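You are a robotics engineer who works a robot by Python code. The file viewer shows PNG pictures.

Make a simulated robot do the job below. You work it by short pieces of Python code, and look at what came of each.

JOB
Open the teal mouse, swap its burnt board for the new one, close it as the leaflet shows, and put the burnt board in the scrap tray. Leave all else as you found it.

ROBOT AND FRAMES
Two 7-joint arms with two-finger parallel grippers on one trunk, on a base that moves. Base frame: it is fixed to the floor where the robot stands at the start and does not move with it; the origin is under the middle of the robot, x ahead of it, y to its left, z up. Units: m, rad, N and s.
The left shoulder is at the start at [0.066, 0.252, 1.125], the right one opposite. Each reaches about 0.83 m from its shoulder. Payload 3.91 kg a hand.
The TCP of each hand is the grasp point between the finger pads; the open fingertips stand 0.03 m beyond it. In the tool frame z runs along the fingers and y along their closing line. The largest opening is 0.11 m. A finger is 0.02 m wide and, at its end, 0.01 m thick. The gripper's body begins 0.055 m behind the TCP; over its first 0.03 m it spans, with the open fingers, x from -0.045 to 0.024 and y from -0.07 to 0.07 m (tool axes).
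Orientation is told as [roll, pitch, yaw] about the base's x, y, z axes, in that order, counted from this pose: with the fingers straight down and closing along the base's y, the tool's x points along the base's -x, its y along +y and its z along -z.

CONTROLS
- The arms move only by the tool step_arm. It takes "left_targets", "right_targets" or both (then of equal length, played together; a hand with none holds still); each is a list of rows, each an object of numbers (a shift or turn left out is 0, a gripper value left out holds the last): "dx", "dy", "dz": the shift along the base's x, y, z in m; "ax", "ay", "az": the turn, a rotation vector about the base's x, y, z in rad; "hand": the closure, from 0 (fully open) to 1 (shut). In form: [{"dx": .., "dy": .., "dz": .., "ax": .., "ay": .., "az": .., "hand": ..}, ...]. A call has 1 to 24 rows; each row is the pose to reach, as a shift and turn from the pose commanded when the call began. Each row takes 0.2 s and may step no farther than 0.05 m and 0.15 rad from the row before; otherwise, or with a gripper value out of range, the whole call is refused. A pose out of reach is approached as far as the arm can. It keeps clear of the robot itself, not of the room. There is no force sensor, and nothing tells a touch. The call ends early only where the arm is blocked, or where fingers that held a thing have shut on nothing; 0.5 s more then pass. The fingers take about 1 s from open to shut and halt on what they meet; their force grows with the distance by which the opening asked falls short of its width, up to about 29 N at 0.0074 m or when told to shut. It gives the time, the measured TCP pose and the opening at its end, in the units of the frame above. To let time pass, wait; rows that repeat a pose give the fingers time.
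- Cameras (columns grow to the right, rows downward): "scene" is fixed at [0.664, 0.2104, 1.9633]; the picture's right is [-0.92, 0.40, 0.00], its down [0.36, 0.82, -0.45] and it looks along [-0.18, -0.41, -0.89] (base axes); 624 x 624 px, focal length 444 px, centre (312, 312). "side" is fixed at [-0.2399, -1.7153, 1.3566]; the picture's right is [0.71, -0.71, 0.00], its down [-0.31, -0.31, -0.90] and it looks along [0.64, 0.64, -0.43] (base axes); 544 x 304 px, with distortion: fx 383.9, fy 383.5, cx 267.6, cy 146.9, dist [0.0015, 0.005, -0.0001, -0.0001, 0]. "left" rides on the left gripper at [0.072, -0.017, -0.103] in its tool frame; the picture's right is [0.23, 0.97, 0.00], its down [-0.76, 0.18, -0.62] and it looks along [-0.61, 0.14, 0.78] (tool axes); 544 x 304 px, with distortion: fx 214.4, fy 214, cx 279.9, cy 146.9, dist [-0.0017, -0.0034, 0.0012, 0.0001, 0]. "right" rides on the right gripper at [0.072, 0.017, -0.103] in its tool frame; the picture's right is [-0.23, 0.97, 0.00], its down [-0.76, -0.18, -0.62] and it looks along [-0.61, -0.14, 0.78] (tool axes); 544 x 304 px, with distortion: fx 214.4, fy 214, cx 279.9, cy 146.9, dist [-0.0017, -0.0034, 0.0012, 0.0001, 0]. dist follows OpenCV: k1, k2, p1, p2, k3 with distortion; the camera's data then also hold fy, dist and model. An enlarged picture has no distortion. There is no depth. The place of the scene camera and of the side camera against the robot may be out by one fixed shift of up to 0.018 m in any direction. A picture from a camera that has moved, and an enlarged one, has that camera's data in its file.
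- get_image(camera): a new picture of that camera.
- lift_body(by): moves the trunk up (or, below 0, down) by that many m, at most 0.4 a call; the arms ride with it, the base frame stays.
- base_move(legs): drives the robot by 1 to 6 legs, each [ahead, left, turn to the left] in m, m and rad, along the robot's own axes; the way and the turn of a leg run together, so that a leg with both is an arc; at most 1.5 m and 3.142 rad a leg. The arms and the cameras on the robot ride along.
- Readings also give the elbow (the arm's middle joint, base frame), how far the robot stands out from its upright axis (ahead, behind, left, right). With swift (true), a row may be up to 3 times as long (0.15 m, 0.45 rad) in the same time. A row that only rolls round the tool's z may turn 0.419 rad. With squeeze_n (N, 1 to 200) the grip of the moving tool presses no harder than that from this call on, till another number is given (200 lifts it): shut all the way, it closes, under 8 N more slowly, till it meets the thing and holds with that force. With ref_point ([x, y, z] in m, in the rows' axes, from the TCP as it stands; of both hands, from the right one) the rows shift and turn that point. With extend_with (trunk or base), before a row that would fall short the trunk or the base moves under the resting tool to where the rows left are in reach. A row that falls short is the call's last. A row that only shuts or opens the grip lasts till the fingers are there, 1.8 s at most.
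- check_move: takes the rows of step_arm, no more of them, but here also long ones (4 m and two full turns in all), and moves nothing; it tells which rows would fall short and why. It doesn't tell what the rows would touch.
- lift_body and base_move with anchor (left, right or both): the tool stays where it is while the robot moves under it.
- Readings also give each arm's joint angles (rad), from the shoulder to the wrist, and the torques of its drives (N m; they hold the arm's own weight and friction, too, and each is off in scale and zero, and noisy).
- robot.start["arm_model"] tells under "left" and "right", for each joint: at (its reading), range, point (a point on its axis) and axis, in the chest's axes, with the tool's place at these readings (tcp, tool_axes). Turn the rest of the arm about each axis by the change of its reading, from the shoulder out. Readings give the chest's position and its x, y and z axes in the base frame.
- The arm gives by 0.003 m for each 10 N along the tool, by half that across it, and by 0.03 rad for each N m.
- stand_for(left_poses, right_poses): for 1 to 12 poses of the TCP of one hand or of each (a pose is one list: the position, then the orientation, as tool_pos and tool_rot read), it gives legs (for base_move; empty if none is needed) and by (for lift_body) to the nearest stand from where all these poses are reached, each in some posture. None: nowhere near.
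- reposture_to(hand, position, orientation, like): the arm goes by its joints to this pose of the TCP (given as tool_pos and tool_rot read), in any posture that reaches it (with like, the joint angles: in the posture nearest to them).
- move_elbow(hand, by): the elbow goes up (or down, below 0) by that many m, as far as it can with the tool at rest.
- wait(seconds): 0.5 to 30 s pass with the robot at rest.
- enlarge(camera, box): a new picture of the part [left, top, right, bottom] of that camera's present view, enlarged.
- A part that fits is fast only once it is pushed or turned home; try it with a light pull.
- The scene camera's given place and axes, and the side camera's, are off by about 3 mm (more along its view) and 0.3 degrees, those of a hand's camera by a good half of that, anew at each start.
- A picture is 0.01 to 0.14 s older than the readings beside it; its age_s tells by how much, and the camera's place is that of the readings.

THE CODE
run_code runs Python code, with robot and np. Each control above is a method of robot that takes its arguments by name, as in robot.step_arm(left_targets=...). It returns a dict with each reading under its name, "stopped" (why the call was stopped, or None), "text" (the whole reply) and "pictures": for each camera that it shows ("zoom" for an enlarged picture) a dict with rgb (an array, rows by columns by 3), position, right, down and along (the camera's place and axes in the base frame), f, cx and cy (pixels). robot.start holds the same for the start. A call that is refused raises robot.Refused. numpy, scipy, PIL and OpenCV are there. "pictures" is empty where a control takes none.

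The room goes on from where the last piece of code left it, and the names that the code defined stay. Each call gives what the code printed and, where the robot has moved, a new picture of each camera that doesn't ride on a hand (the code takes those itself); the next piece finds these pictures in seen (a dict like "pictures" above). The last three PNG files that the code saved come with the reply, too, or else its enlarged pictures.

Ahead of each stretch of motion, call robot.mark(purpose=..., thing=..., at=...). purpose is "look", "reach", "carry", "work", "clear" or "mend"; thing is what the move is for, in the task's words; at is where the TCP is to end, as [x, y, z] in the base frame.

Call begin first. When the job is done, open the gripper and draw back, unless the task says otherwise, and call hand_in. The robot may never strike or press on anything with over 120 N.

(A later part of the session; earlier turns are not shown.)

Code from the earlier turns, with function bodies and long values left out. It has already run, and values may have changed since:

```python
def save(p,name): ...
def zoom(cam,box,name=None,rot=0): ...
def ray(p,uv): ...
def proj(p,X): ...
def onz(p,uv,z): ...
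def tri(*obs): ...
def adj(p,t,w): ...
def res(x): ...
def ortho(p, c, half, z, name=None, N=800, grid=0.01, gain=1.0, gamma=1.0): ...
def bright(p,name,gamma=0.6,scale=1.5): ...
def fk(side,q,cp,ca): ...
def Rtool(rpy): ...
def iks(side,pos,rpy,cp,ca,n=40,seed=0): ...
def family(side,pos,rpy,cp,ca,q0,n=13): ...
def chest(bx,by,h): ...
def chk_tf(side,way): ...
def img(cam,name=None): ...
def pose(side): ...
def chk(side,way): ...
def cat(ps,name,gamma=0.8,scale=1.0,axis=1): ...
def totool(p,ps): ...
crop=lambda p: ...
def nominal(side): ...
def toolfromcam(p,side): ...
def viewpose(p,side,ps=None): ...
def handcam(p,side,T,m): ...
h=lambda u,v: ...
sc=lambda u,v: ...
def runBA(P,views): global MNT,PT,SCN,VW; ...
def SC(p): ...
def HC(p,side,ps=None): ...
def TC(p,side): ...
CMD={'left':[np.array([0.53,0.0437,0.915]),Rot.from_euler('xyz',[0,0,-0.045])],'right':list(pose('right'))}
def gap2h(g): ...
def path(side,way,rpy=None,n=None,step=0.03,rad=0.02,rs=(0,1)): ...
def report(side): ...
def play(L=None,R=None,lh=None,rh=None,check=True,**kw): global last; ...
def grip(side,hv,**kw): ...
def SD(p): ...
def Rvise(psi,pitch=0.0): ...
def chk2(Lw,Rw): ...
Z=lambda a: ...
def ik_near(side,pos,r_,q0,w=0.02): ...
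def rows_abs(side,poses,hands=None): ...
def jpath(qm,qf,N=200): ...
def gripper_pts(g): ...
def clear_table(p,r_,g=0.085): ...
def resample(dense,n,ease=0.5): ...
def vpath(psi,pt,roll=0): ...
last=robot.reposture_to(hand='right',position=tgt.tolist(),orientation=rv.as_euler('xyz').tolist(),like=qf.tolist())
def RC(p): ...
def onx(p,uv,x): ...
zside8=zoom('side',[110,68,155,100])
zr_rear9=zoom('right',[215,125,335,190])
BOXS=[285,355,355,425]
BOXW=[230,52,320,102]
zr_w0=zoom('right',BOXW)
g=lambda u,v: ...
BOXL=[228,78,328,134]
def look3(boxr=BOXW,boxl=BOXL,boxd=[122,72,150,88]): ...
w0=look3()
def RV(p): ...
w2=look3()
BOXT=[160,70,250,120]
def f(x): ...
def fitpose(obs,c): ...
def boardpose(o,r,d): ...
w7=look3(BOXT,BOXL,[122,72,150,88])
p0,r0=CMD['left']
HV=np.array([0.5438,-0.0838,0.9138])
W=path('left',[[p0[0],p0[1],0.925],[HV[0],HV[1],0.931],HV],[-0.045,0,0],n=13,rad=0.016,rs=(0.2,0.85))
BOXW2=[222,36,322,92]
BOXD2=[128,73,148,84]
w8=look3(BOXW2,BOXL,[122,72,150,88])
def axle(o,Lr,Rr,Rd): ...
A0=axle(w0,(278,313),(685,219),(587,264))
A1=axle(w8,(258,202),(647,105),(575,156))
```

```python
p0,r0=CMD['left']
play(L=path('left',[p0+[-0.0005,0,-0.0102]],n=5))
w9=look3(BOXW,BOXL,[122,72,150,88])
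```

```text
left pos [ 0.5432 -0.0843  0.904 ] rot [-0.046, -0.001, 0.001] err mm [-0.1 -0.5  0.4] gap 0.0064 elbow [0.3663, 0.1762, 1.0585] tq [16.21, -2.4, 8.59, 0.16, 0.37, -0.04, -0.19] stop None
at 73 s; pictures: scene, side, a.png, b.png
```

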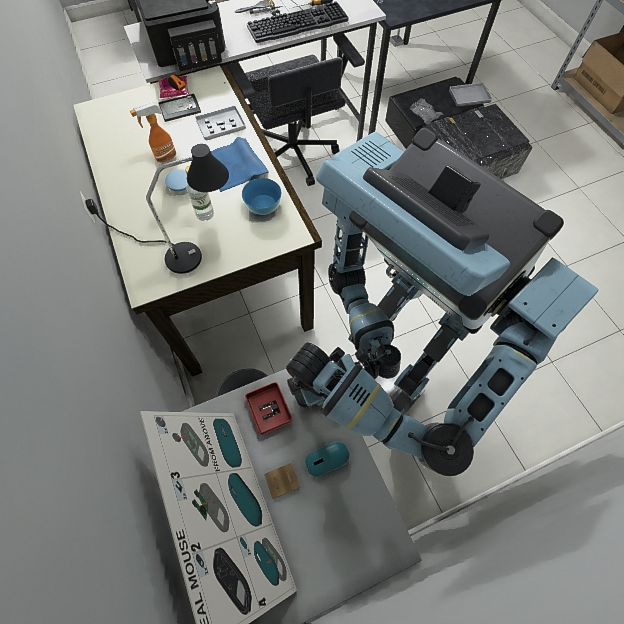

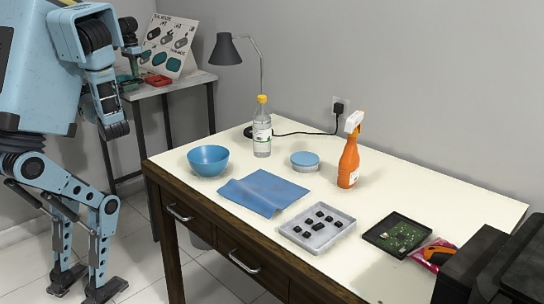

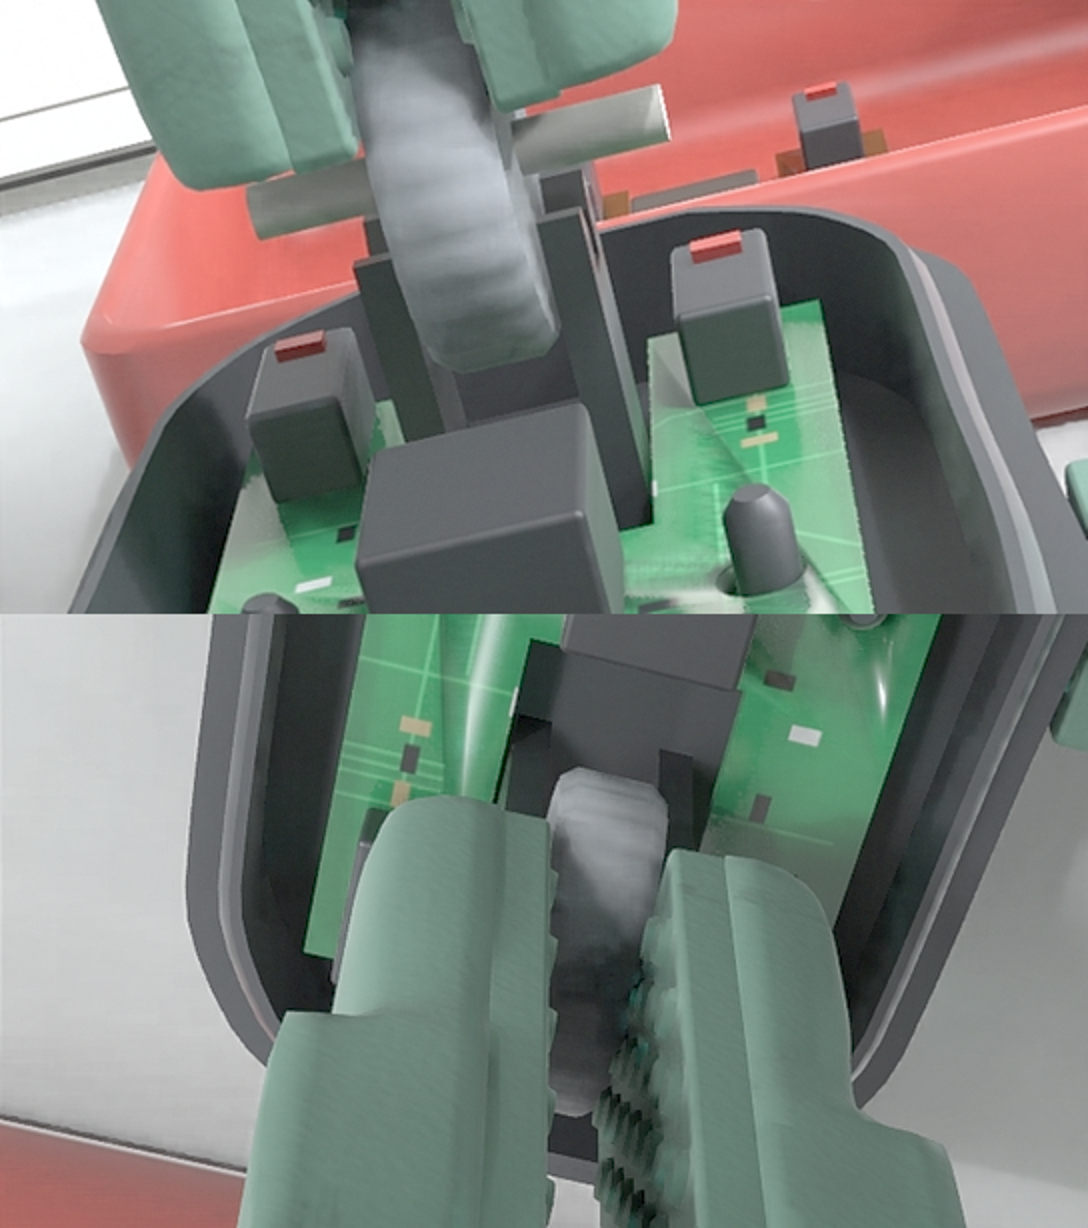

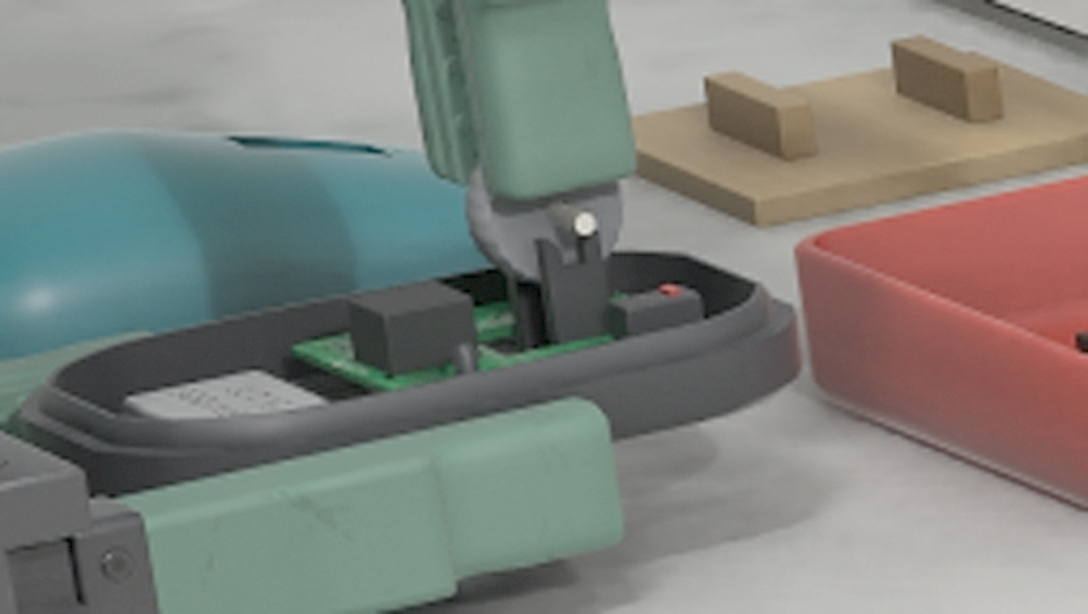

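```python
A1=axle(w9,(250,215),(665,112),(584,223));d=A0-A1;print(d*1000)
assert np.abs(d[:2]).max()<0.001
p0,r0=CMD['left'];dxy=0.8*d*[1,1,0]
robot.mark(purpose='work',thing='wheel of the teal mouse',at=list(map(float,p0+dxy+[0,0,d[2]-0.0008])))
W=[(p0+dxy+[0,0,(d[2]-0.0008)*k],r0) for k in(0.08,0.27,0.5,0.72,0.9,1)]
play(L=W);report('right')
w10=look3(BOXW,BOXL,[122,72,150,88])
```

```text
R [ 0.5444 -0.0977  0.8688] [0. 0.] L [ 0.5444 -0.0735  0.8687] mid [ 0.5444 -0.0856  0.8688] roll -0.004
[-0.3618  0.1228 -5.7736]
left pos [ 0.5433 -0.0833  0.8979] rot [-0.046, -0.003, 0.001] err mm [0.3 0.4 0.9] gap 0.0064 elbow [0.3651, 0.1775, 1.0556] tq [15.59, -1.47, 8.27, 0.22, 0.4, -0.08, -0.22] stop None
right pos [ 0.5006 -0.0846  0.8393] rot [-2.346, 1.569, 0.794] err mm [-0.4  0.4 -0.7] gap 0.059 elbow [0.2796, -0.39, 0.7991] tq [4.93, -9.16, 0.54, 8.29, -0.84, 0.08, -0.03] stop None
at 74 s; pictures: scene, side, a.png, b.png
```

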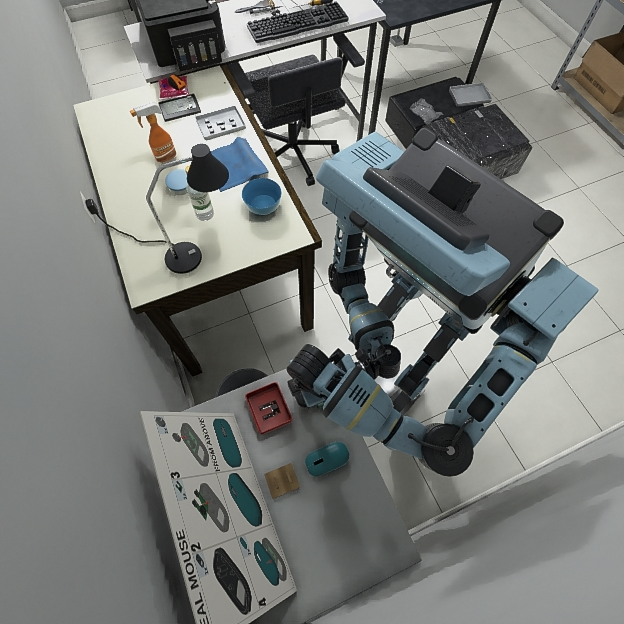

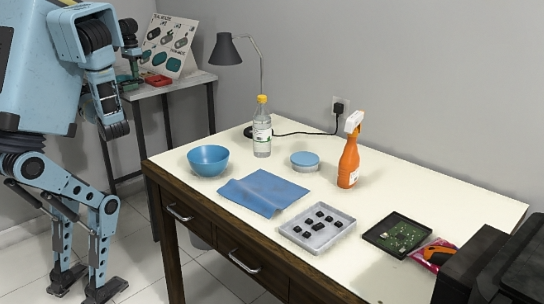

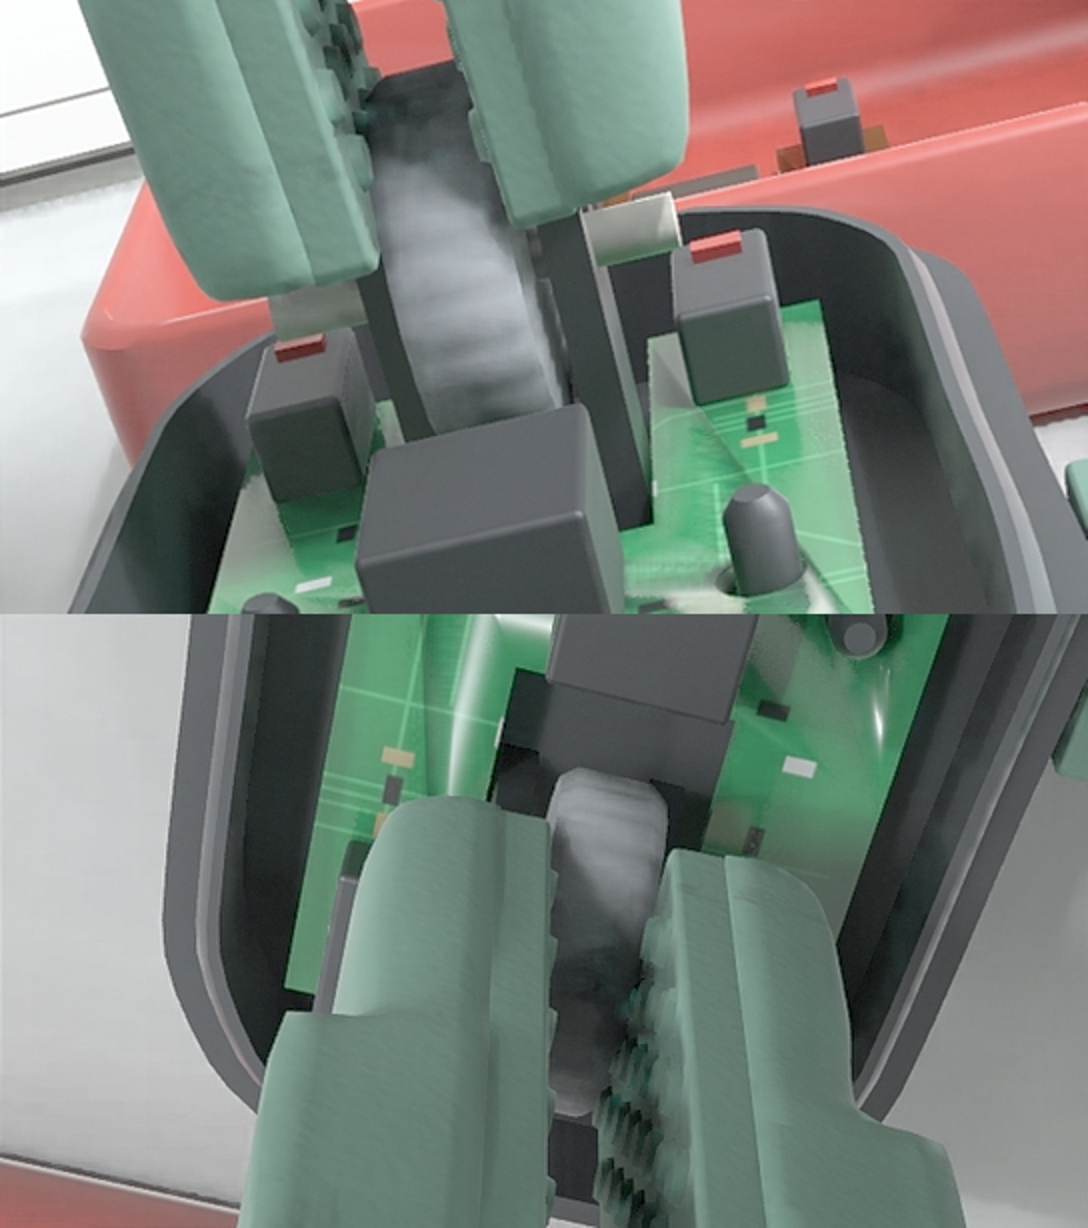

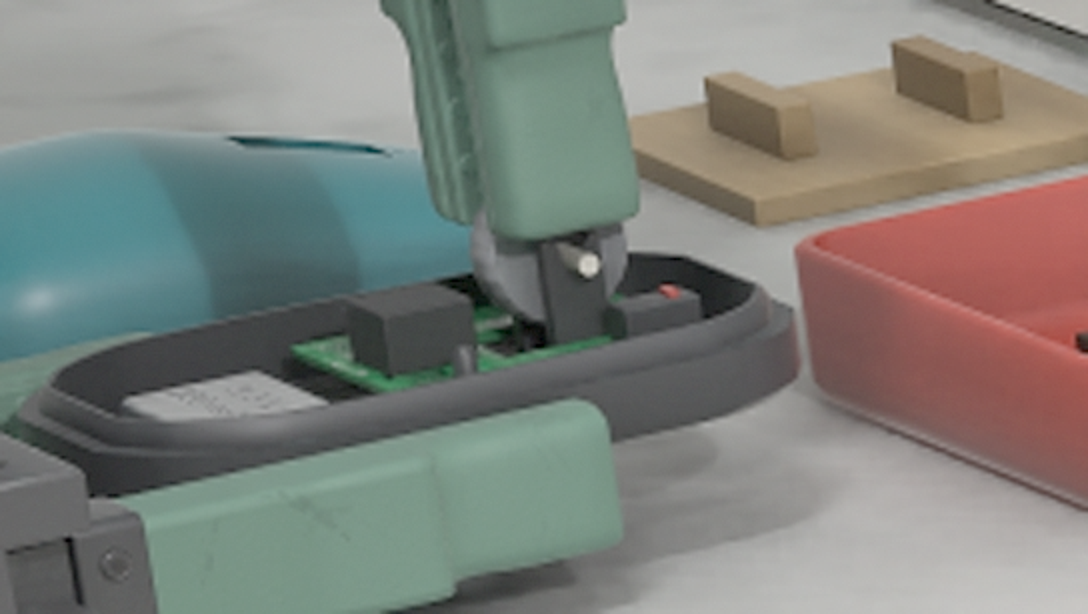

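```python
p0,r0=CMD['left'];pW=p0.copy()
robot.mark(purpose='work',thing='wheel of the teal mouse',at=list(map(float,p0+[0,0,-0.0022])))
play(L=path('left',[p0+[0,-0.0002,-0.0022]],n=3));report('right')
w11=look3(BOXW,BOXL,[122,72,150,88])
robot.mark(purpose='work',thing='wheel of the teal mouse',at=list(map(float,p0+[0,0,0.0016])))
play(L=path('left',[p0+[0,-0.0002,0.0016]],n=4));report('right')
w12=look3(BOXW,BOXL,[122,72,150,88]);cat([w11['r'],w12['r']],'a.png',0.6,2,0)
```

```text
left pos [ 0.5434 -0.0839  0.8961] rot [-0.046, -0.003, 0.001] err mm [0.4 0.  1.3] gap 0.0064 elbow [0.3649, 0.1737, 1.0534] tq [14.2, -2.23, 7.09, -0.47, 0.41, 0.08, -0.26] stop None
right pos [ 0.5006 -0.0854  0.8383] rot [-0.479, 1.567, 2.66] err mm [-0.4 -0.4 -1.7] gap 0.059 elbow [0.2784, -0.3853, 0.7984] tq [6.7, -10.61, 0.69, 9.6, -1.46, 0.57, -0.08] stop None
left pos [ 0.5442 -0.0844  0.8975] rot [-0.044, -0.002, 0.0] err mm [ 1.2 -0.5 -1.1] gap 0.0064 elbow [0.3678, 0.1753, 1.0581] tq [16.55, -2.48, 8.73, -0.15, 0.39, -0.01, -0.25] stop None
right pos [ 0.5006 -0.0858  0.841 ] rot [-2.521, 1.567, 0.623] err mm [-0.4 -0.8  1. ] gap 0.059 elbow [0.2797, -0.3864, 0.7955] tq [5.63, -8.25, 0.66, 7.94, -0.62, 0.17, -0.07] stop None
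at 76 s; pictures: scene, side, b.png, a.png
```

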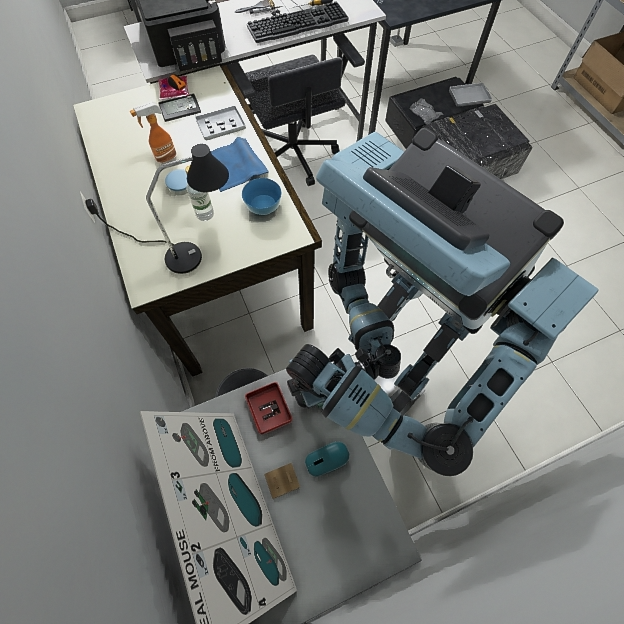

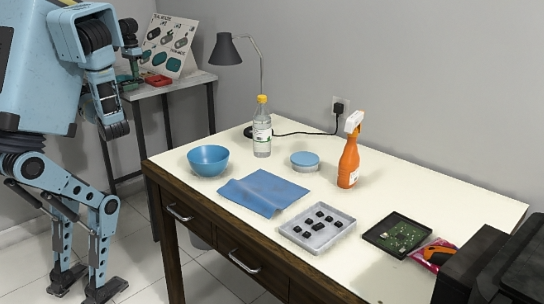

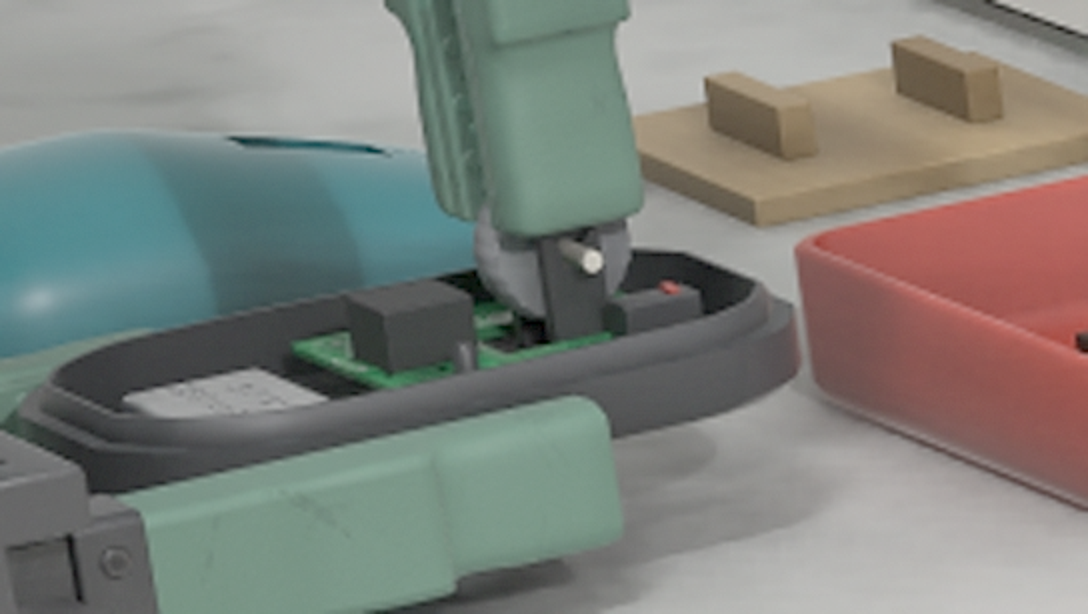

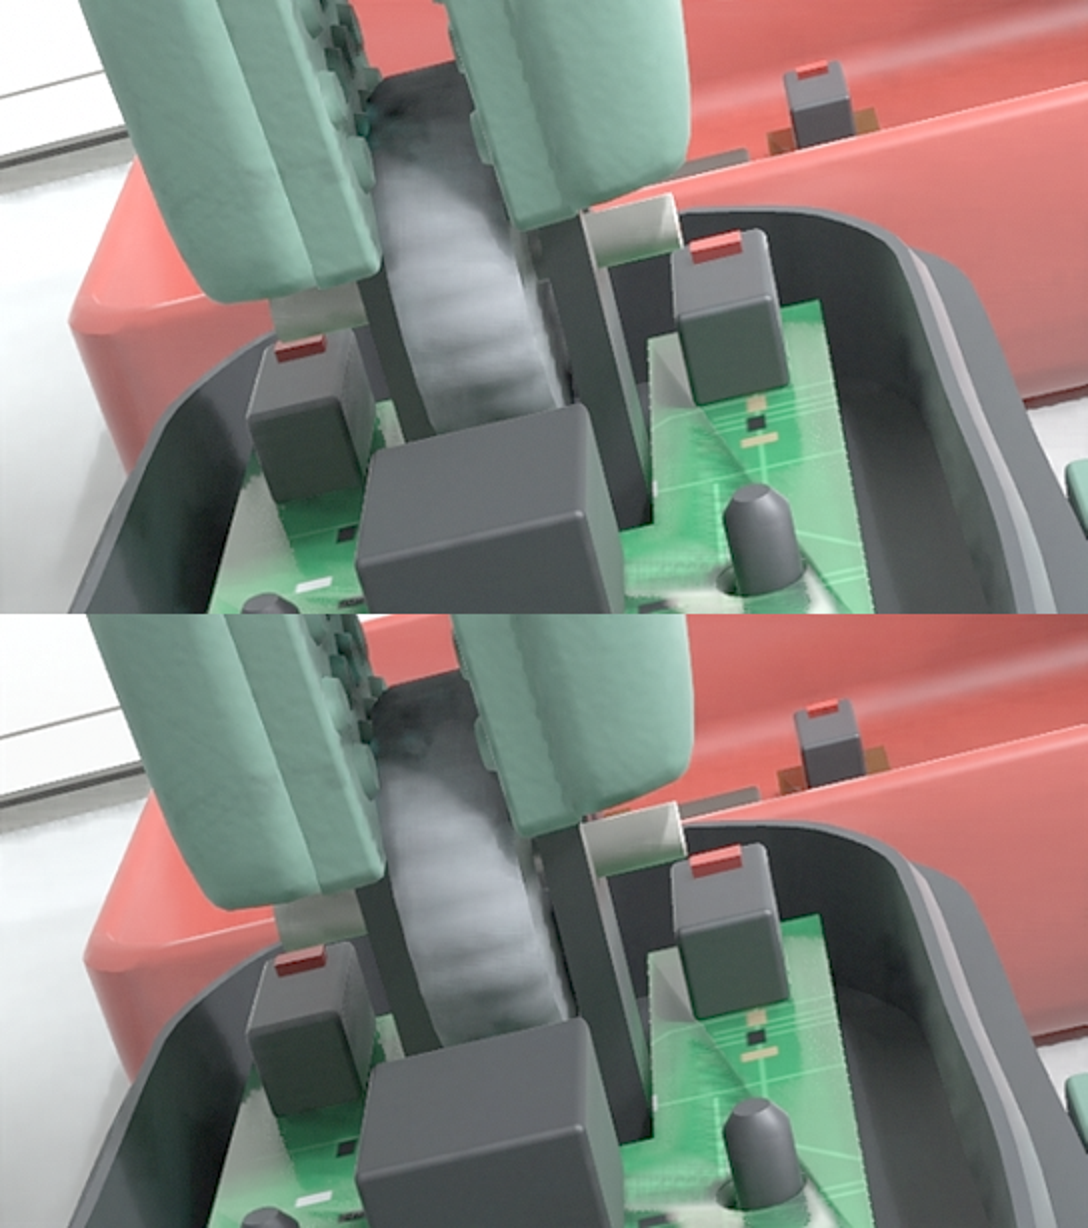

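```python
p0,r0=CMD['left']
robot.mark(purpose='clear',thing='wheel of the teal mouse',at=list(map(float,p0)))
play(L=[(p0+[0,0,-0.0004],r0)],lh=gap2h(0.022))
if last['left_finger_gap']<0.012:print('still closing')
TG=np.array([0.55,0.0745,0.8538])
robot.mark(purpose='reach',thing='top shell of the teal mouse',at=TG.tolist())
p0,r0=CMD['left']
W=path('left',[[p0[0],p0[1],0.927],[TG[0],TG[1],0.908],TG],[0,0,-0.003],n=14,rad=0.02,rs=(0.1,0.7))
play(L=W,lh=gap2h(0.076))
zr_w1=zoom('right',BOXW);cat([zr_w0,zr_w1],'c.png',0.6,2,0)
zl_r12=zoom('left',[230,25,340,90]);zl_slot12=zoom('left',[225,135,315,185]);cat([zl_r12,zl_slot12],'a.png',0.7,2,0)
zs_base2=zoom('scene',BOXS);ortho(SC(zs_base2),(0.522,-0.085),0.06,0.856,'b.png',gamma=0.55,N=1000)
```

```text
left pos [ 0.5443 -0.0844  0.8976] rot [-0.048, -0.003, 0.001] err mm [ 1.3 -0.5 -0.6] gap 0.0222 elbow [0.3678, 0.1753, 1.0581] tq [16.05, -2.3, 8.38, -0.21, 0.34, -0.03, -0.22] stop None
left pos [0.551  0.0755 0.854 ] rot [-0.004, 0.001, -0.003] err mm [1.  1.  0.2] gap 0.0756 elbow [0.3051, 0.2614, 1.0456] tq [16.21, -0.31, 8.5, 0.08, 0.28, -0.05, -0.26] stop None
at 80 s; pictures: scene, side, c.png, a.png, b.png
```

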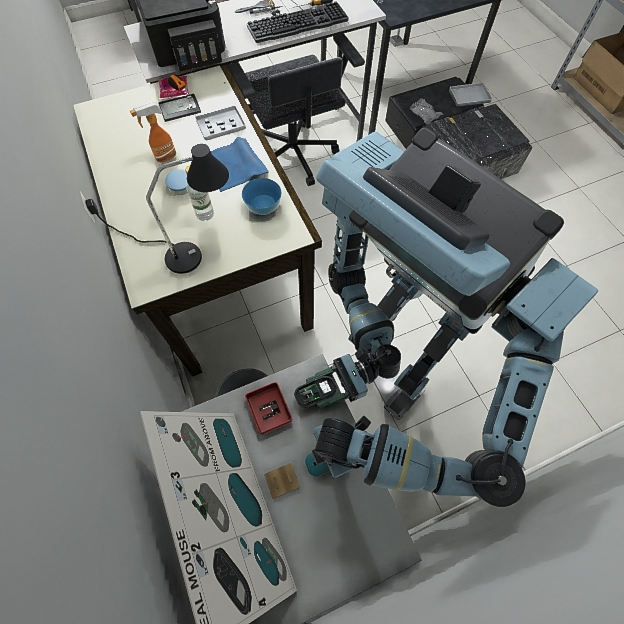

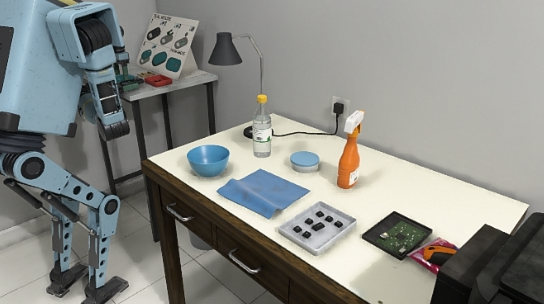

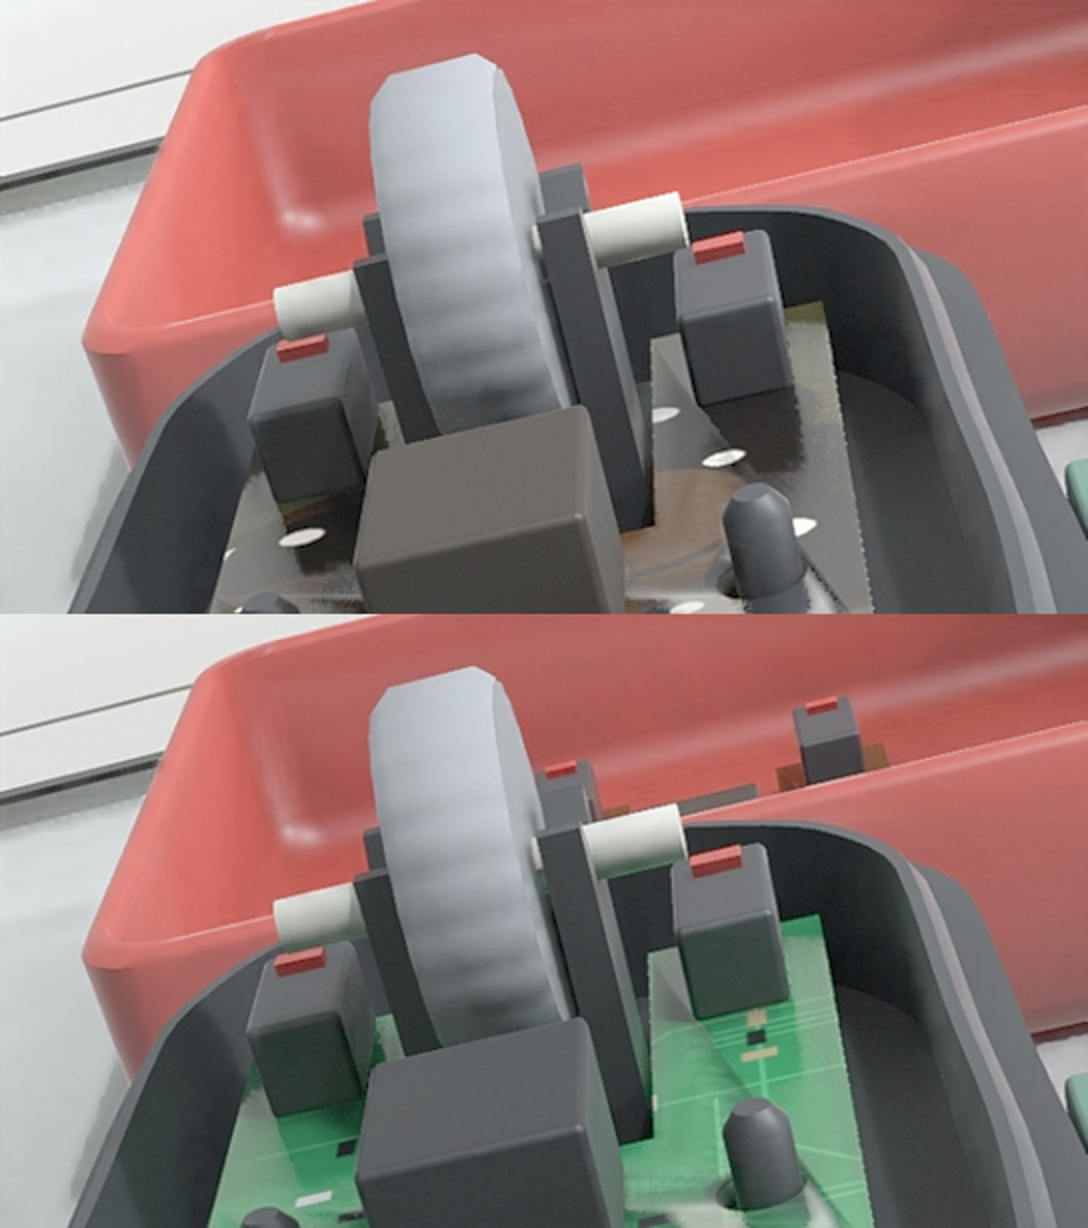

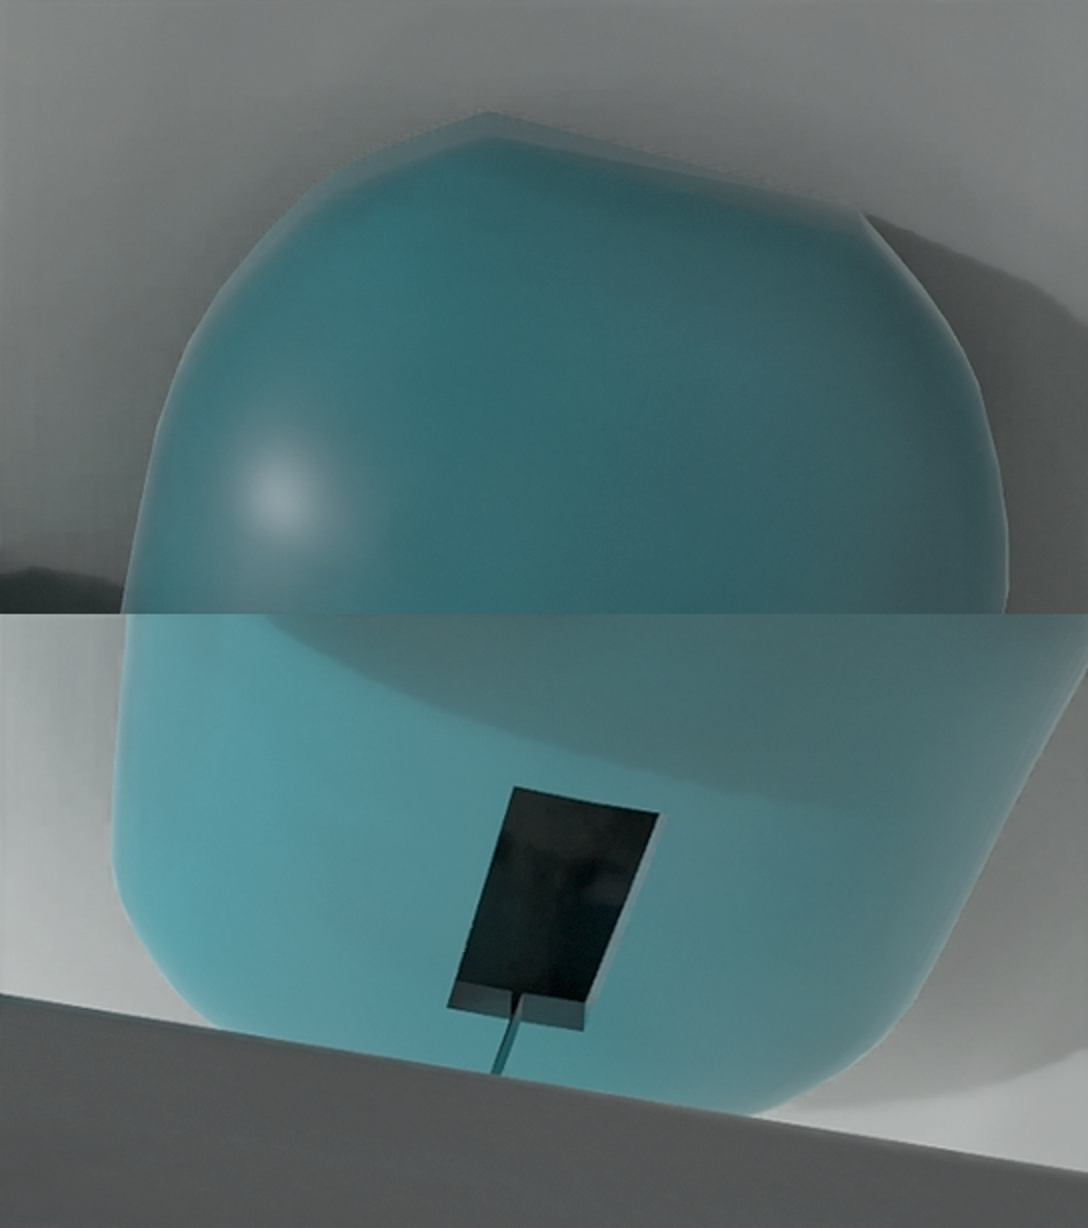

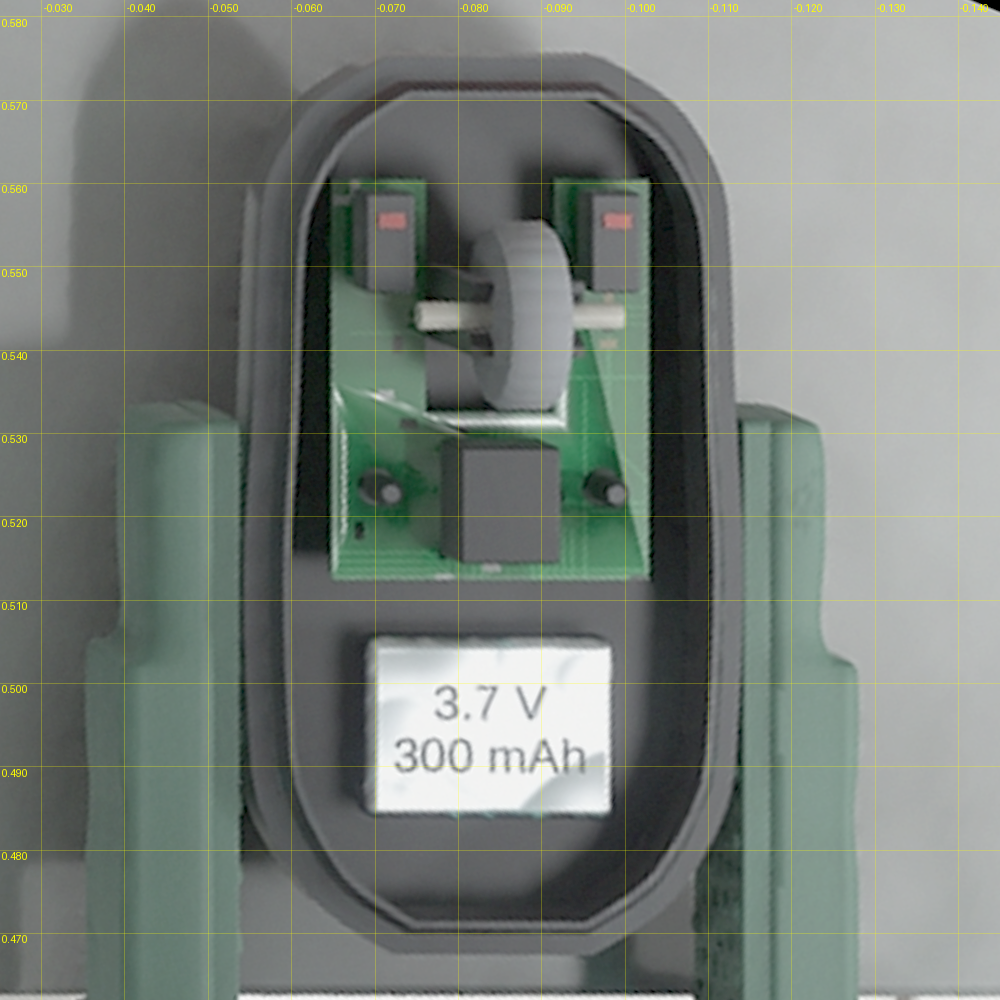

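```python
p0,r0=CMD['left'];pg=p0+[0.0006,0.0001,-0.001]
robot.mark(purpose='work',thing='top shell of the teal mouse',at=list(map(float,pg)))
play(L=[(pg,r0),(pg,r0)],lh=[gap2h(0.07),1.0],squeeze_n=20)
zl_r13=zoom('left',[230,25,340,90]);zl_slot13=zoom('left',[225,135,315,185]);cat([zl_r13,zl_slot13],'a.png',0.7,2,0)
```

```text
left pos [0.5512 0.0737 0.8537] rot [0.003, -0.004, -0.002] err mm [ 0.6 -0.9  0.9] gap 0.0595 elbow [0.3046, 0.2593, 1.0477] tq [16.79, -0.77, 8.43, 0.03, 0.36, -0.12, -0.22] stop None
at 82 s; pictures: scene, side, a.png
```

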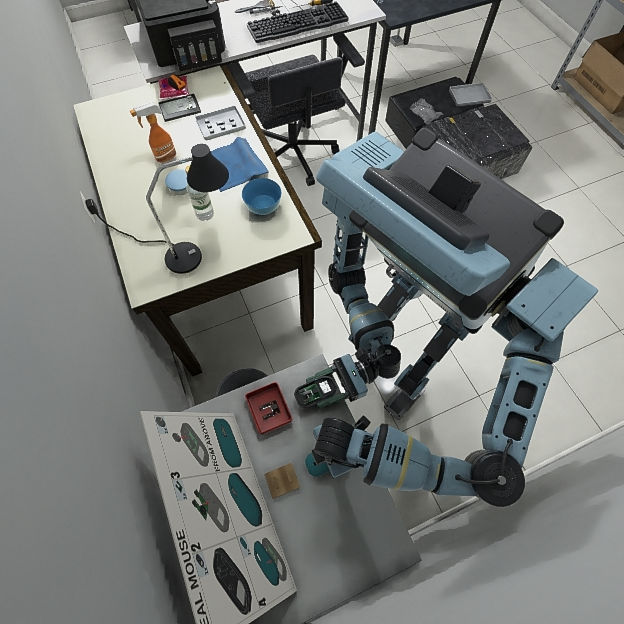

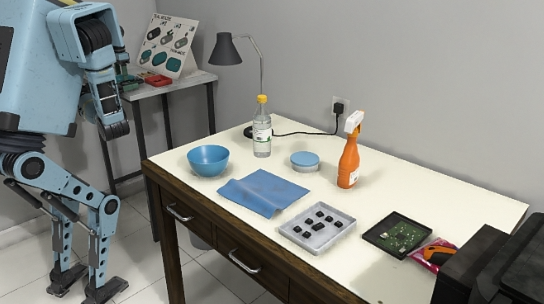

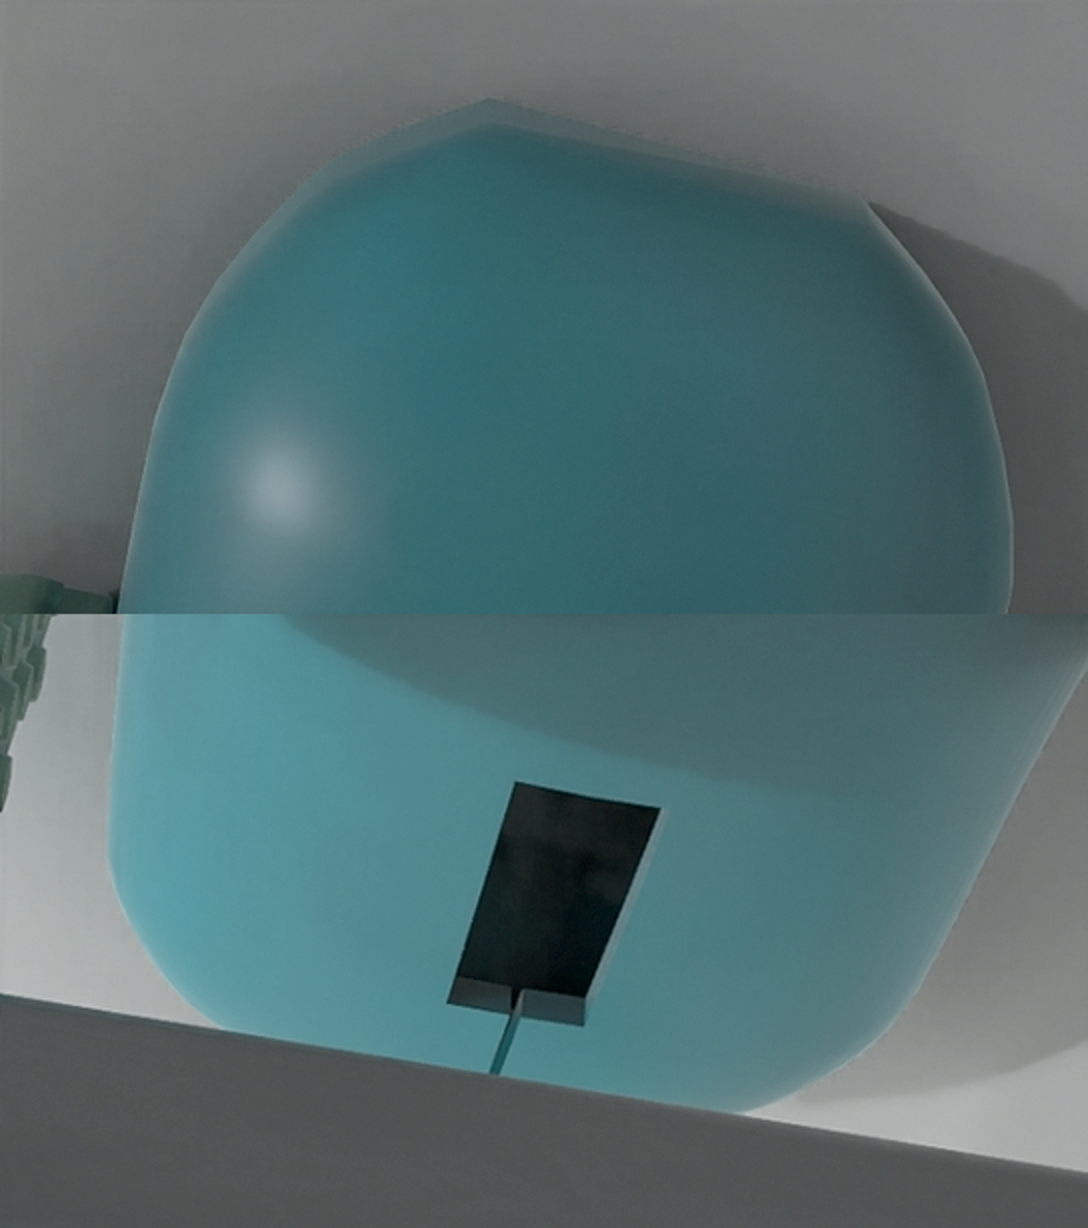

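```python
p0,r0=CMD['left'];HV=np.array([0.5125,-0.0852,0.8928])
robot.mark(purpose='carry',thing='top shell of the teal mouse',at=[0.5125,-0.0852,0.8838])
W=path('left',[[p0[0],p0[1],0.922],[HV[0],HV[1],0.94],HV+[0,0,0.003]],[0.001,-0.002,-0.003],n=16,rad=0.012,rs=(0.1,0.7))
W+=[(HV+[0,0,0.0008],W[-1][1]),(HV,W[-1][1])]
print(np.array([w[0] for w in W]))
play(L=W);report('right')
def looktop():
    o={'r':zoom('right',[215,125,335,190]),'l':zoom('left',[230,25,340,90]),'s':zoom('left',[225,135,315,185]),'d':zoom('side',[110,68,155,100]),'pose':pose('left')}
    return o
k0=looktop()
cat([zr_rear9,k0['r']],'a.png',0.6,2,0);cat([k0['l'],k0['s']],'b.png',0.7,2,0);cat([zside8,k0['d']],'c.png',0.7,2,0)
```

```text
[[ 0.5506  0.0746  0.8599]
 [ 0.5506  0.0746  0.8708]
 [ 0.5506  0.0746  0.885 ]
 [ 0.5506  0.0746  0.9019]
 [ 0.5494  0.0695  0.9192]
 [ 0.5448  0.0502  0.9247]
 [ 0.5397  0.0291  0.9271]
 [ 0.5346  0.0074  0.9296]
 [ 0.5294 -0.0142  0.932 ]
 [ 0.5244 -0.0354  0.9344]
 [ 0.5196 -0.0554  0.9366]
 [ 0.5152 -0.0739  0.9387]
 [ 0.5127 -0.0843  0.9279]
 [ 0.5125 -0.0852  0.9138]
 [ 0.5125 -0.0852  0.9029]
 [ 0.5125 -0.0852  0.8958]
 [ 0.5125 -0.0852  0.8936]
 [ 0.5125 -0.0852  0.8928]]
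left pos [ 0.5133 -0.0849  0.8924] rot [0.003, -0.004, 0.0] err mm [ 0.8  0.3 -0.4] gap 0.0595 elbow [0.3608, 0.1811, 1.0541] tq [15.39, -2.25, 8.47, -0.51, 0.28, -0.01, -0.27] stop None
right pos [ 0.5006 -0.0858  0.8408] rot [-2.54, 1.567, 0.6] err mm [-0.4 -0.8  0.8] gap 0.059 elbow [0.2815, -0.3898, 0.7978] tq [5.16, -8.88, 0.4, 7.92, -0.67, 0.11, 0.0] stop None
at 85 s; pictures: scene, side, a.png, b.png, c.png
```

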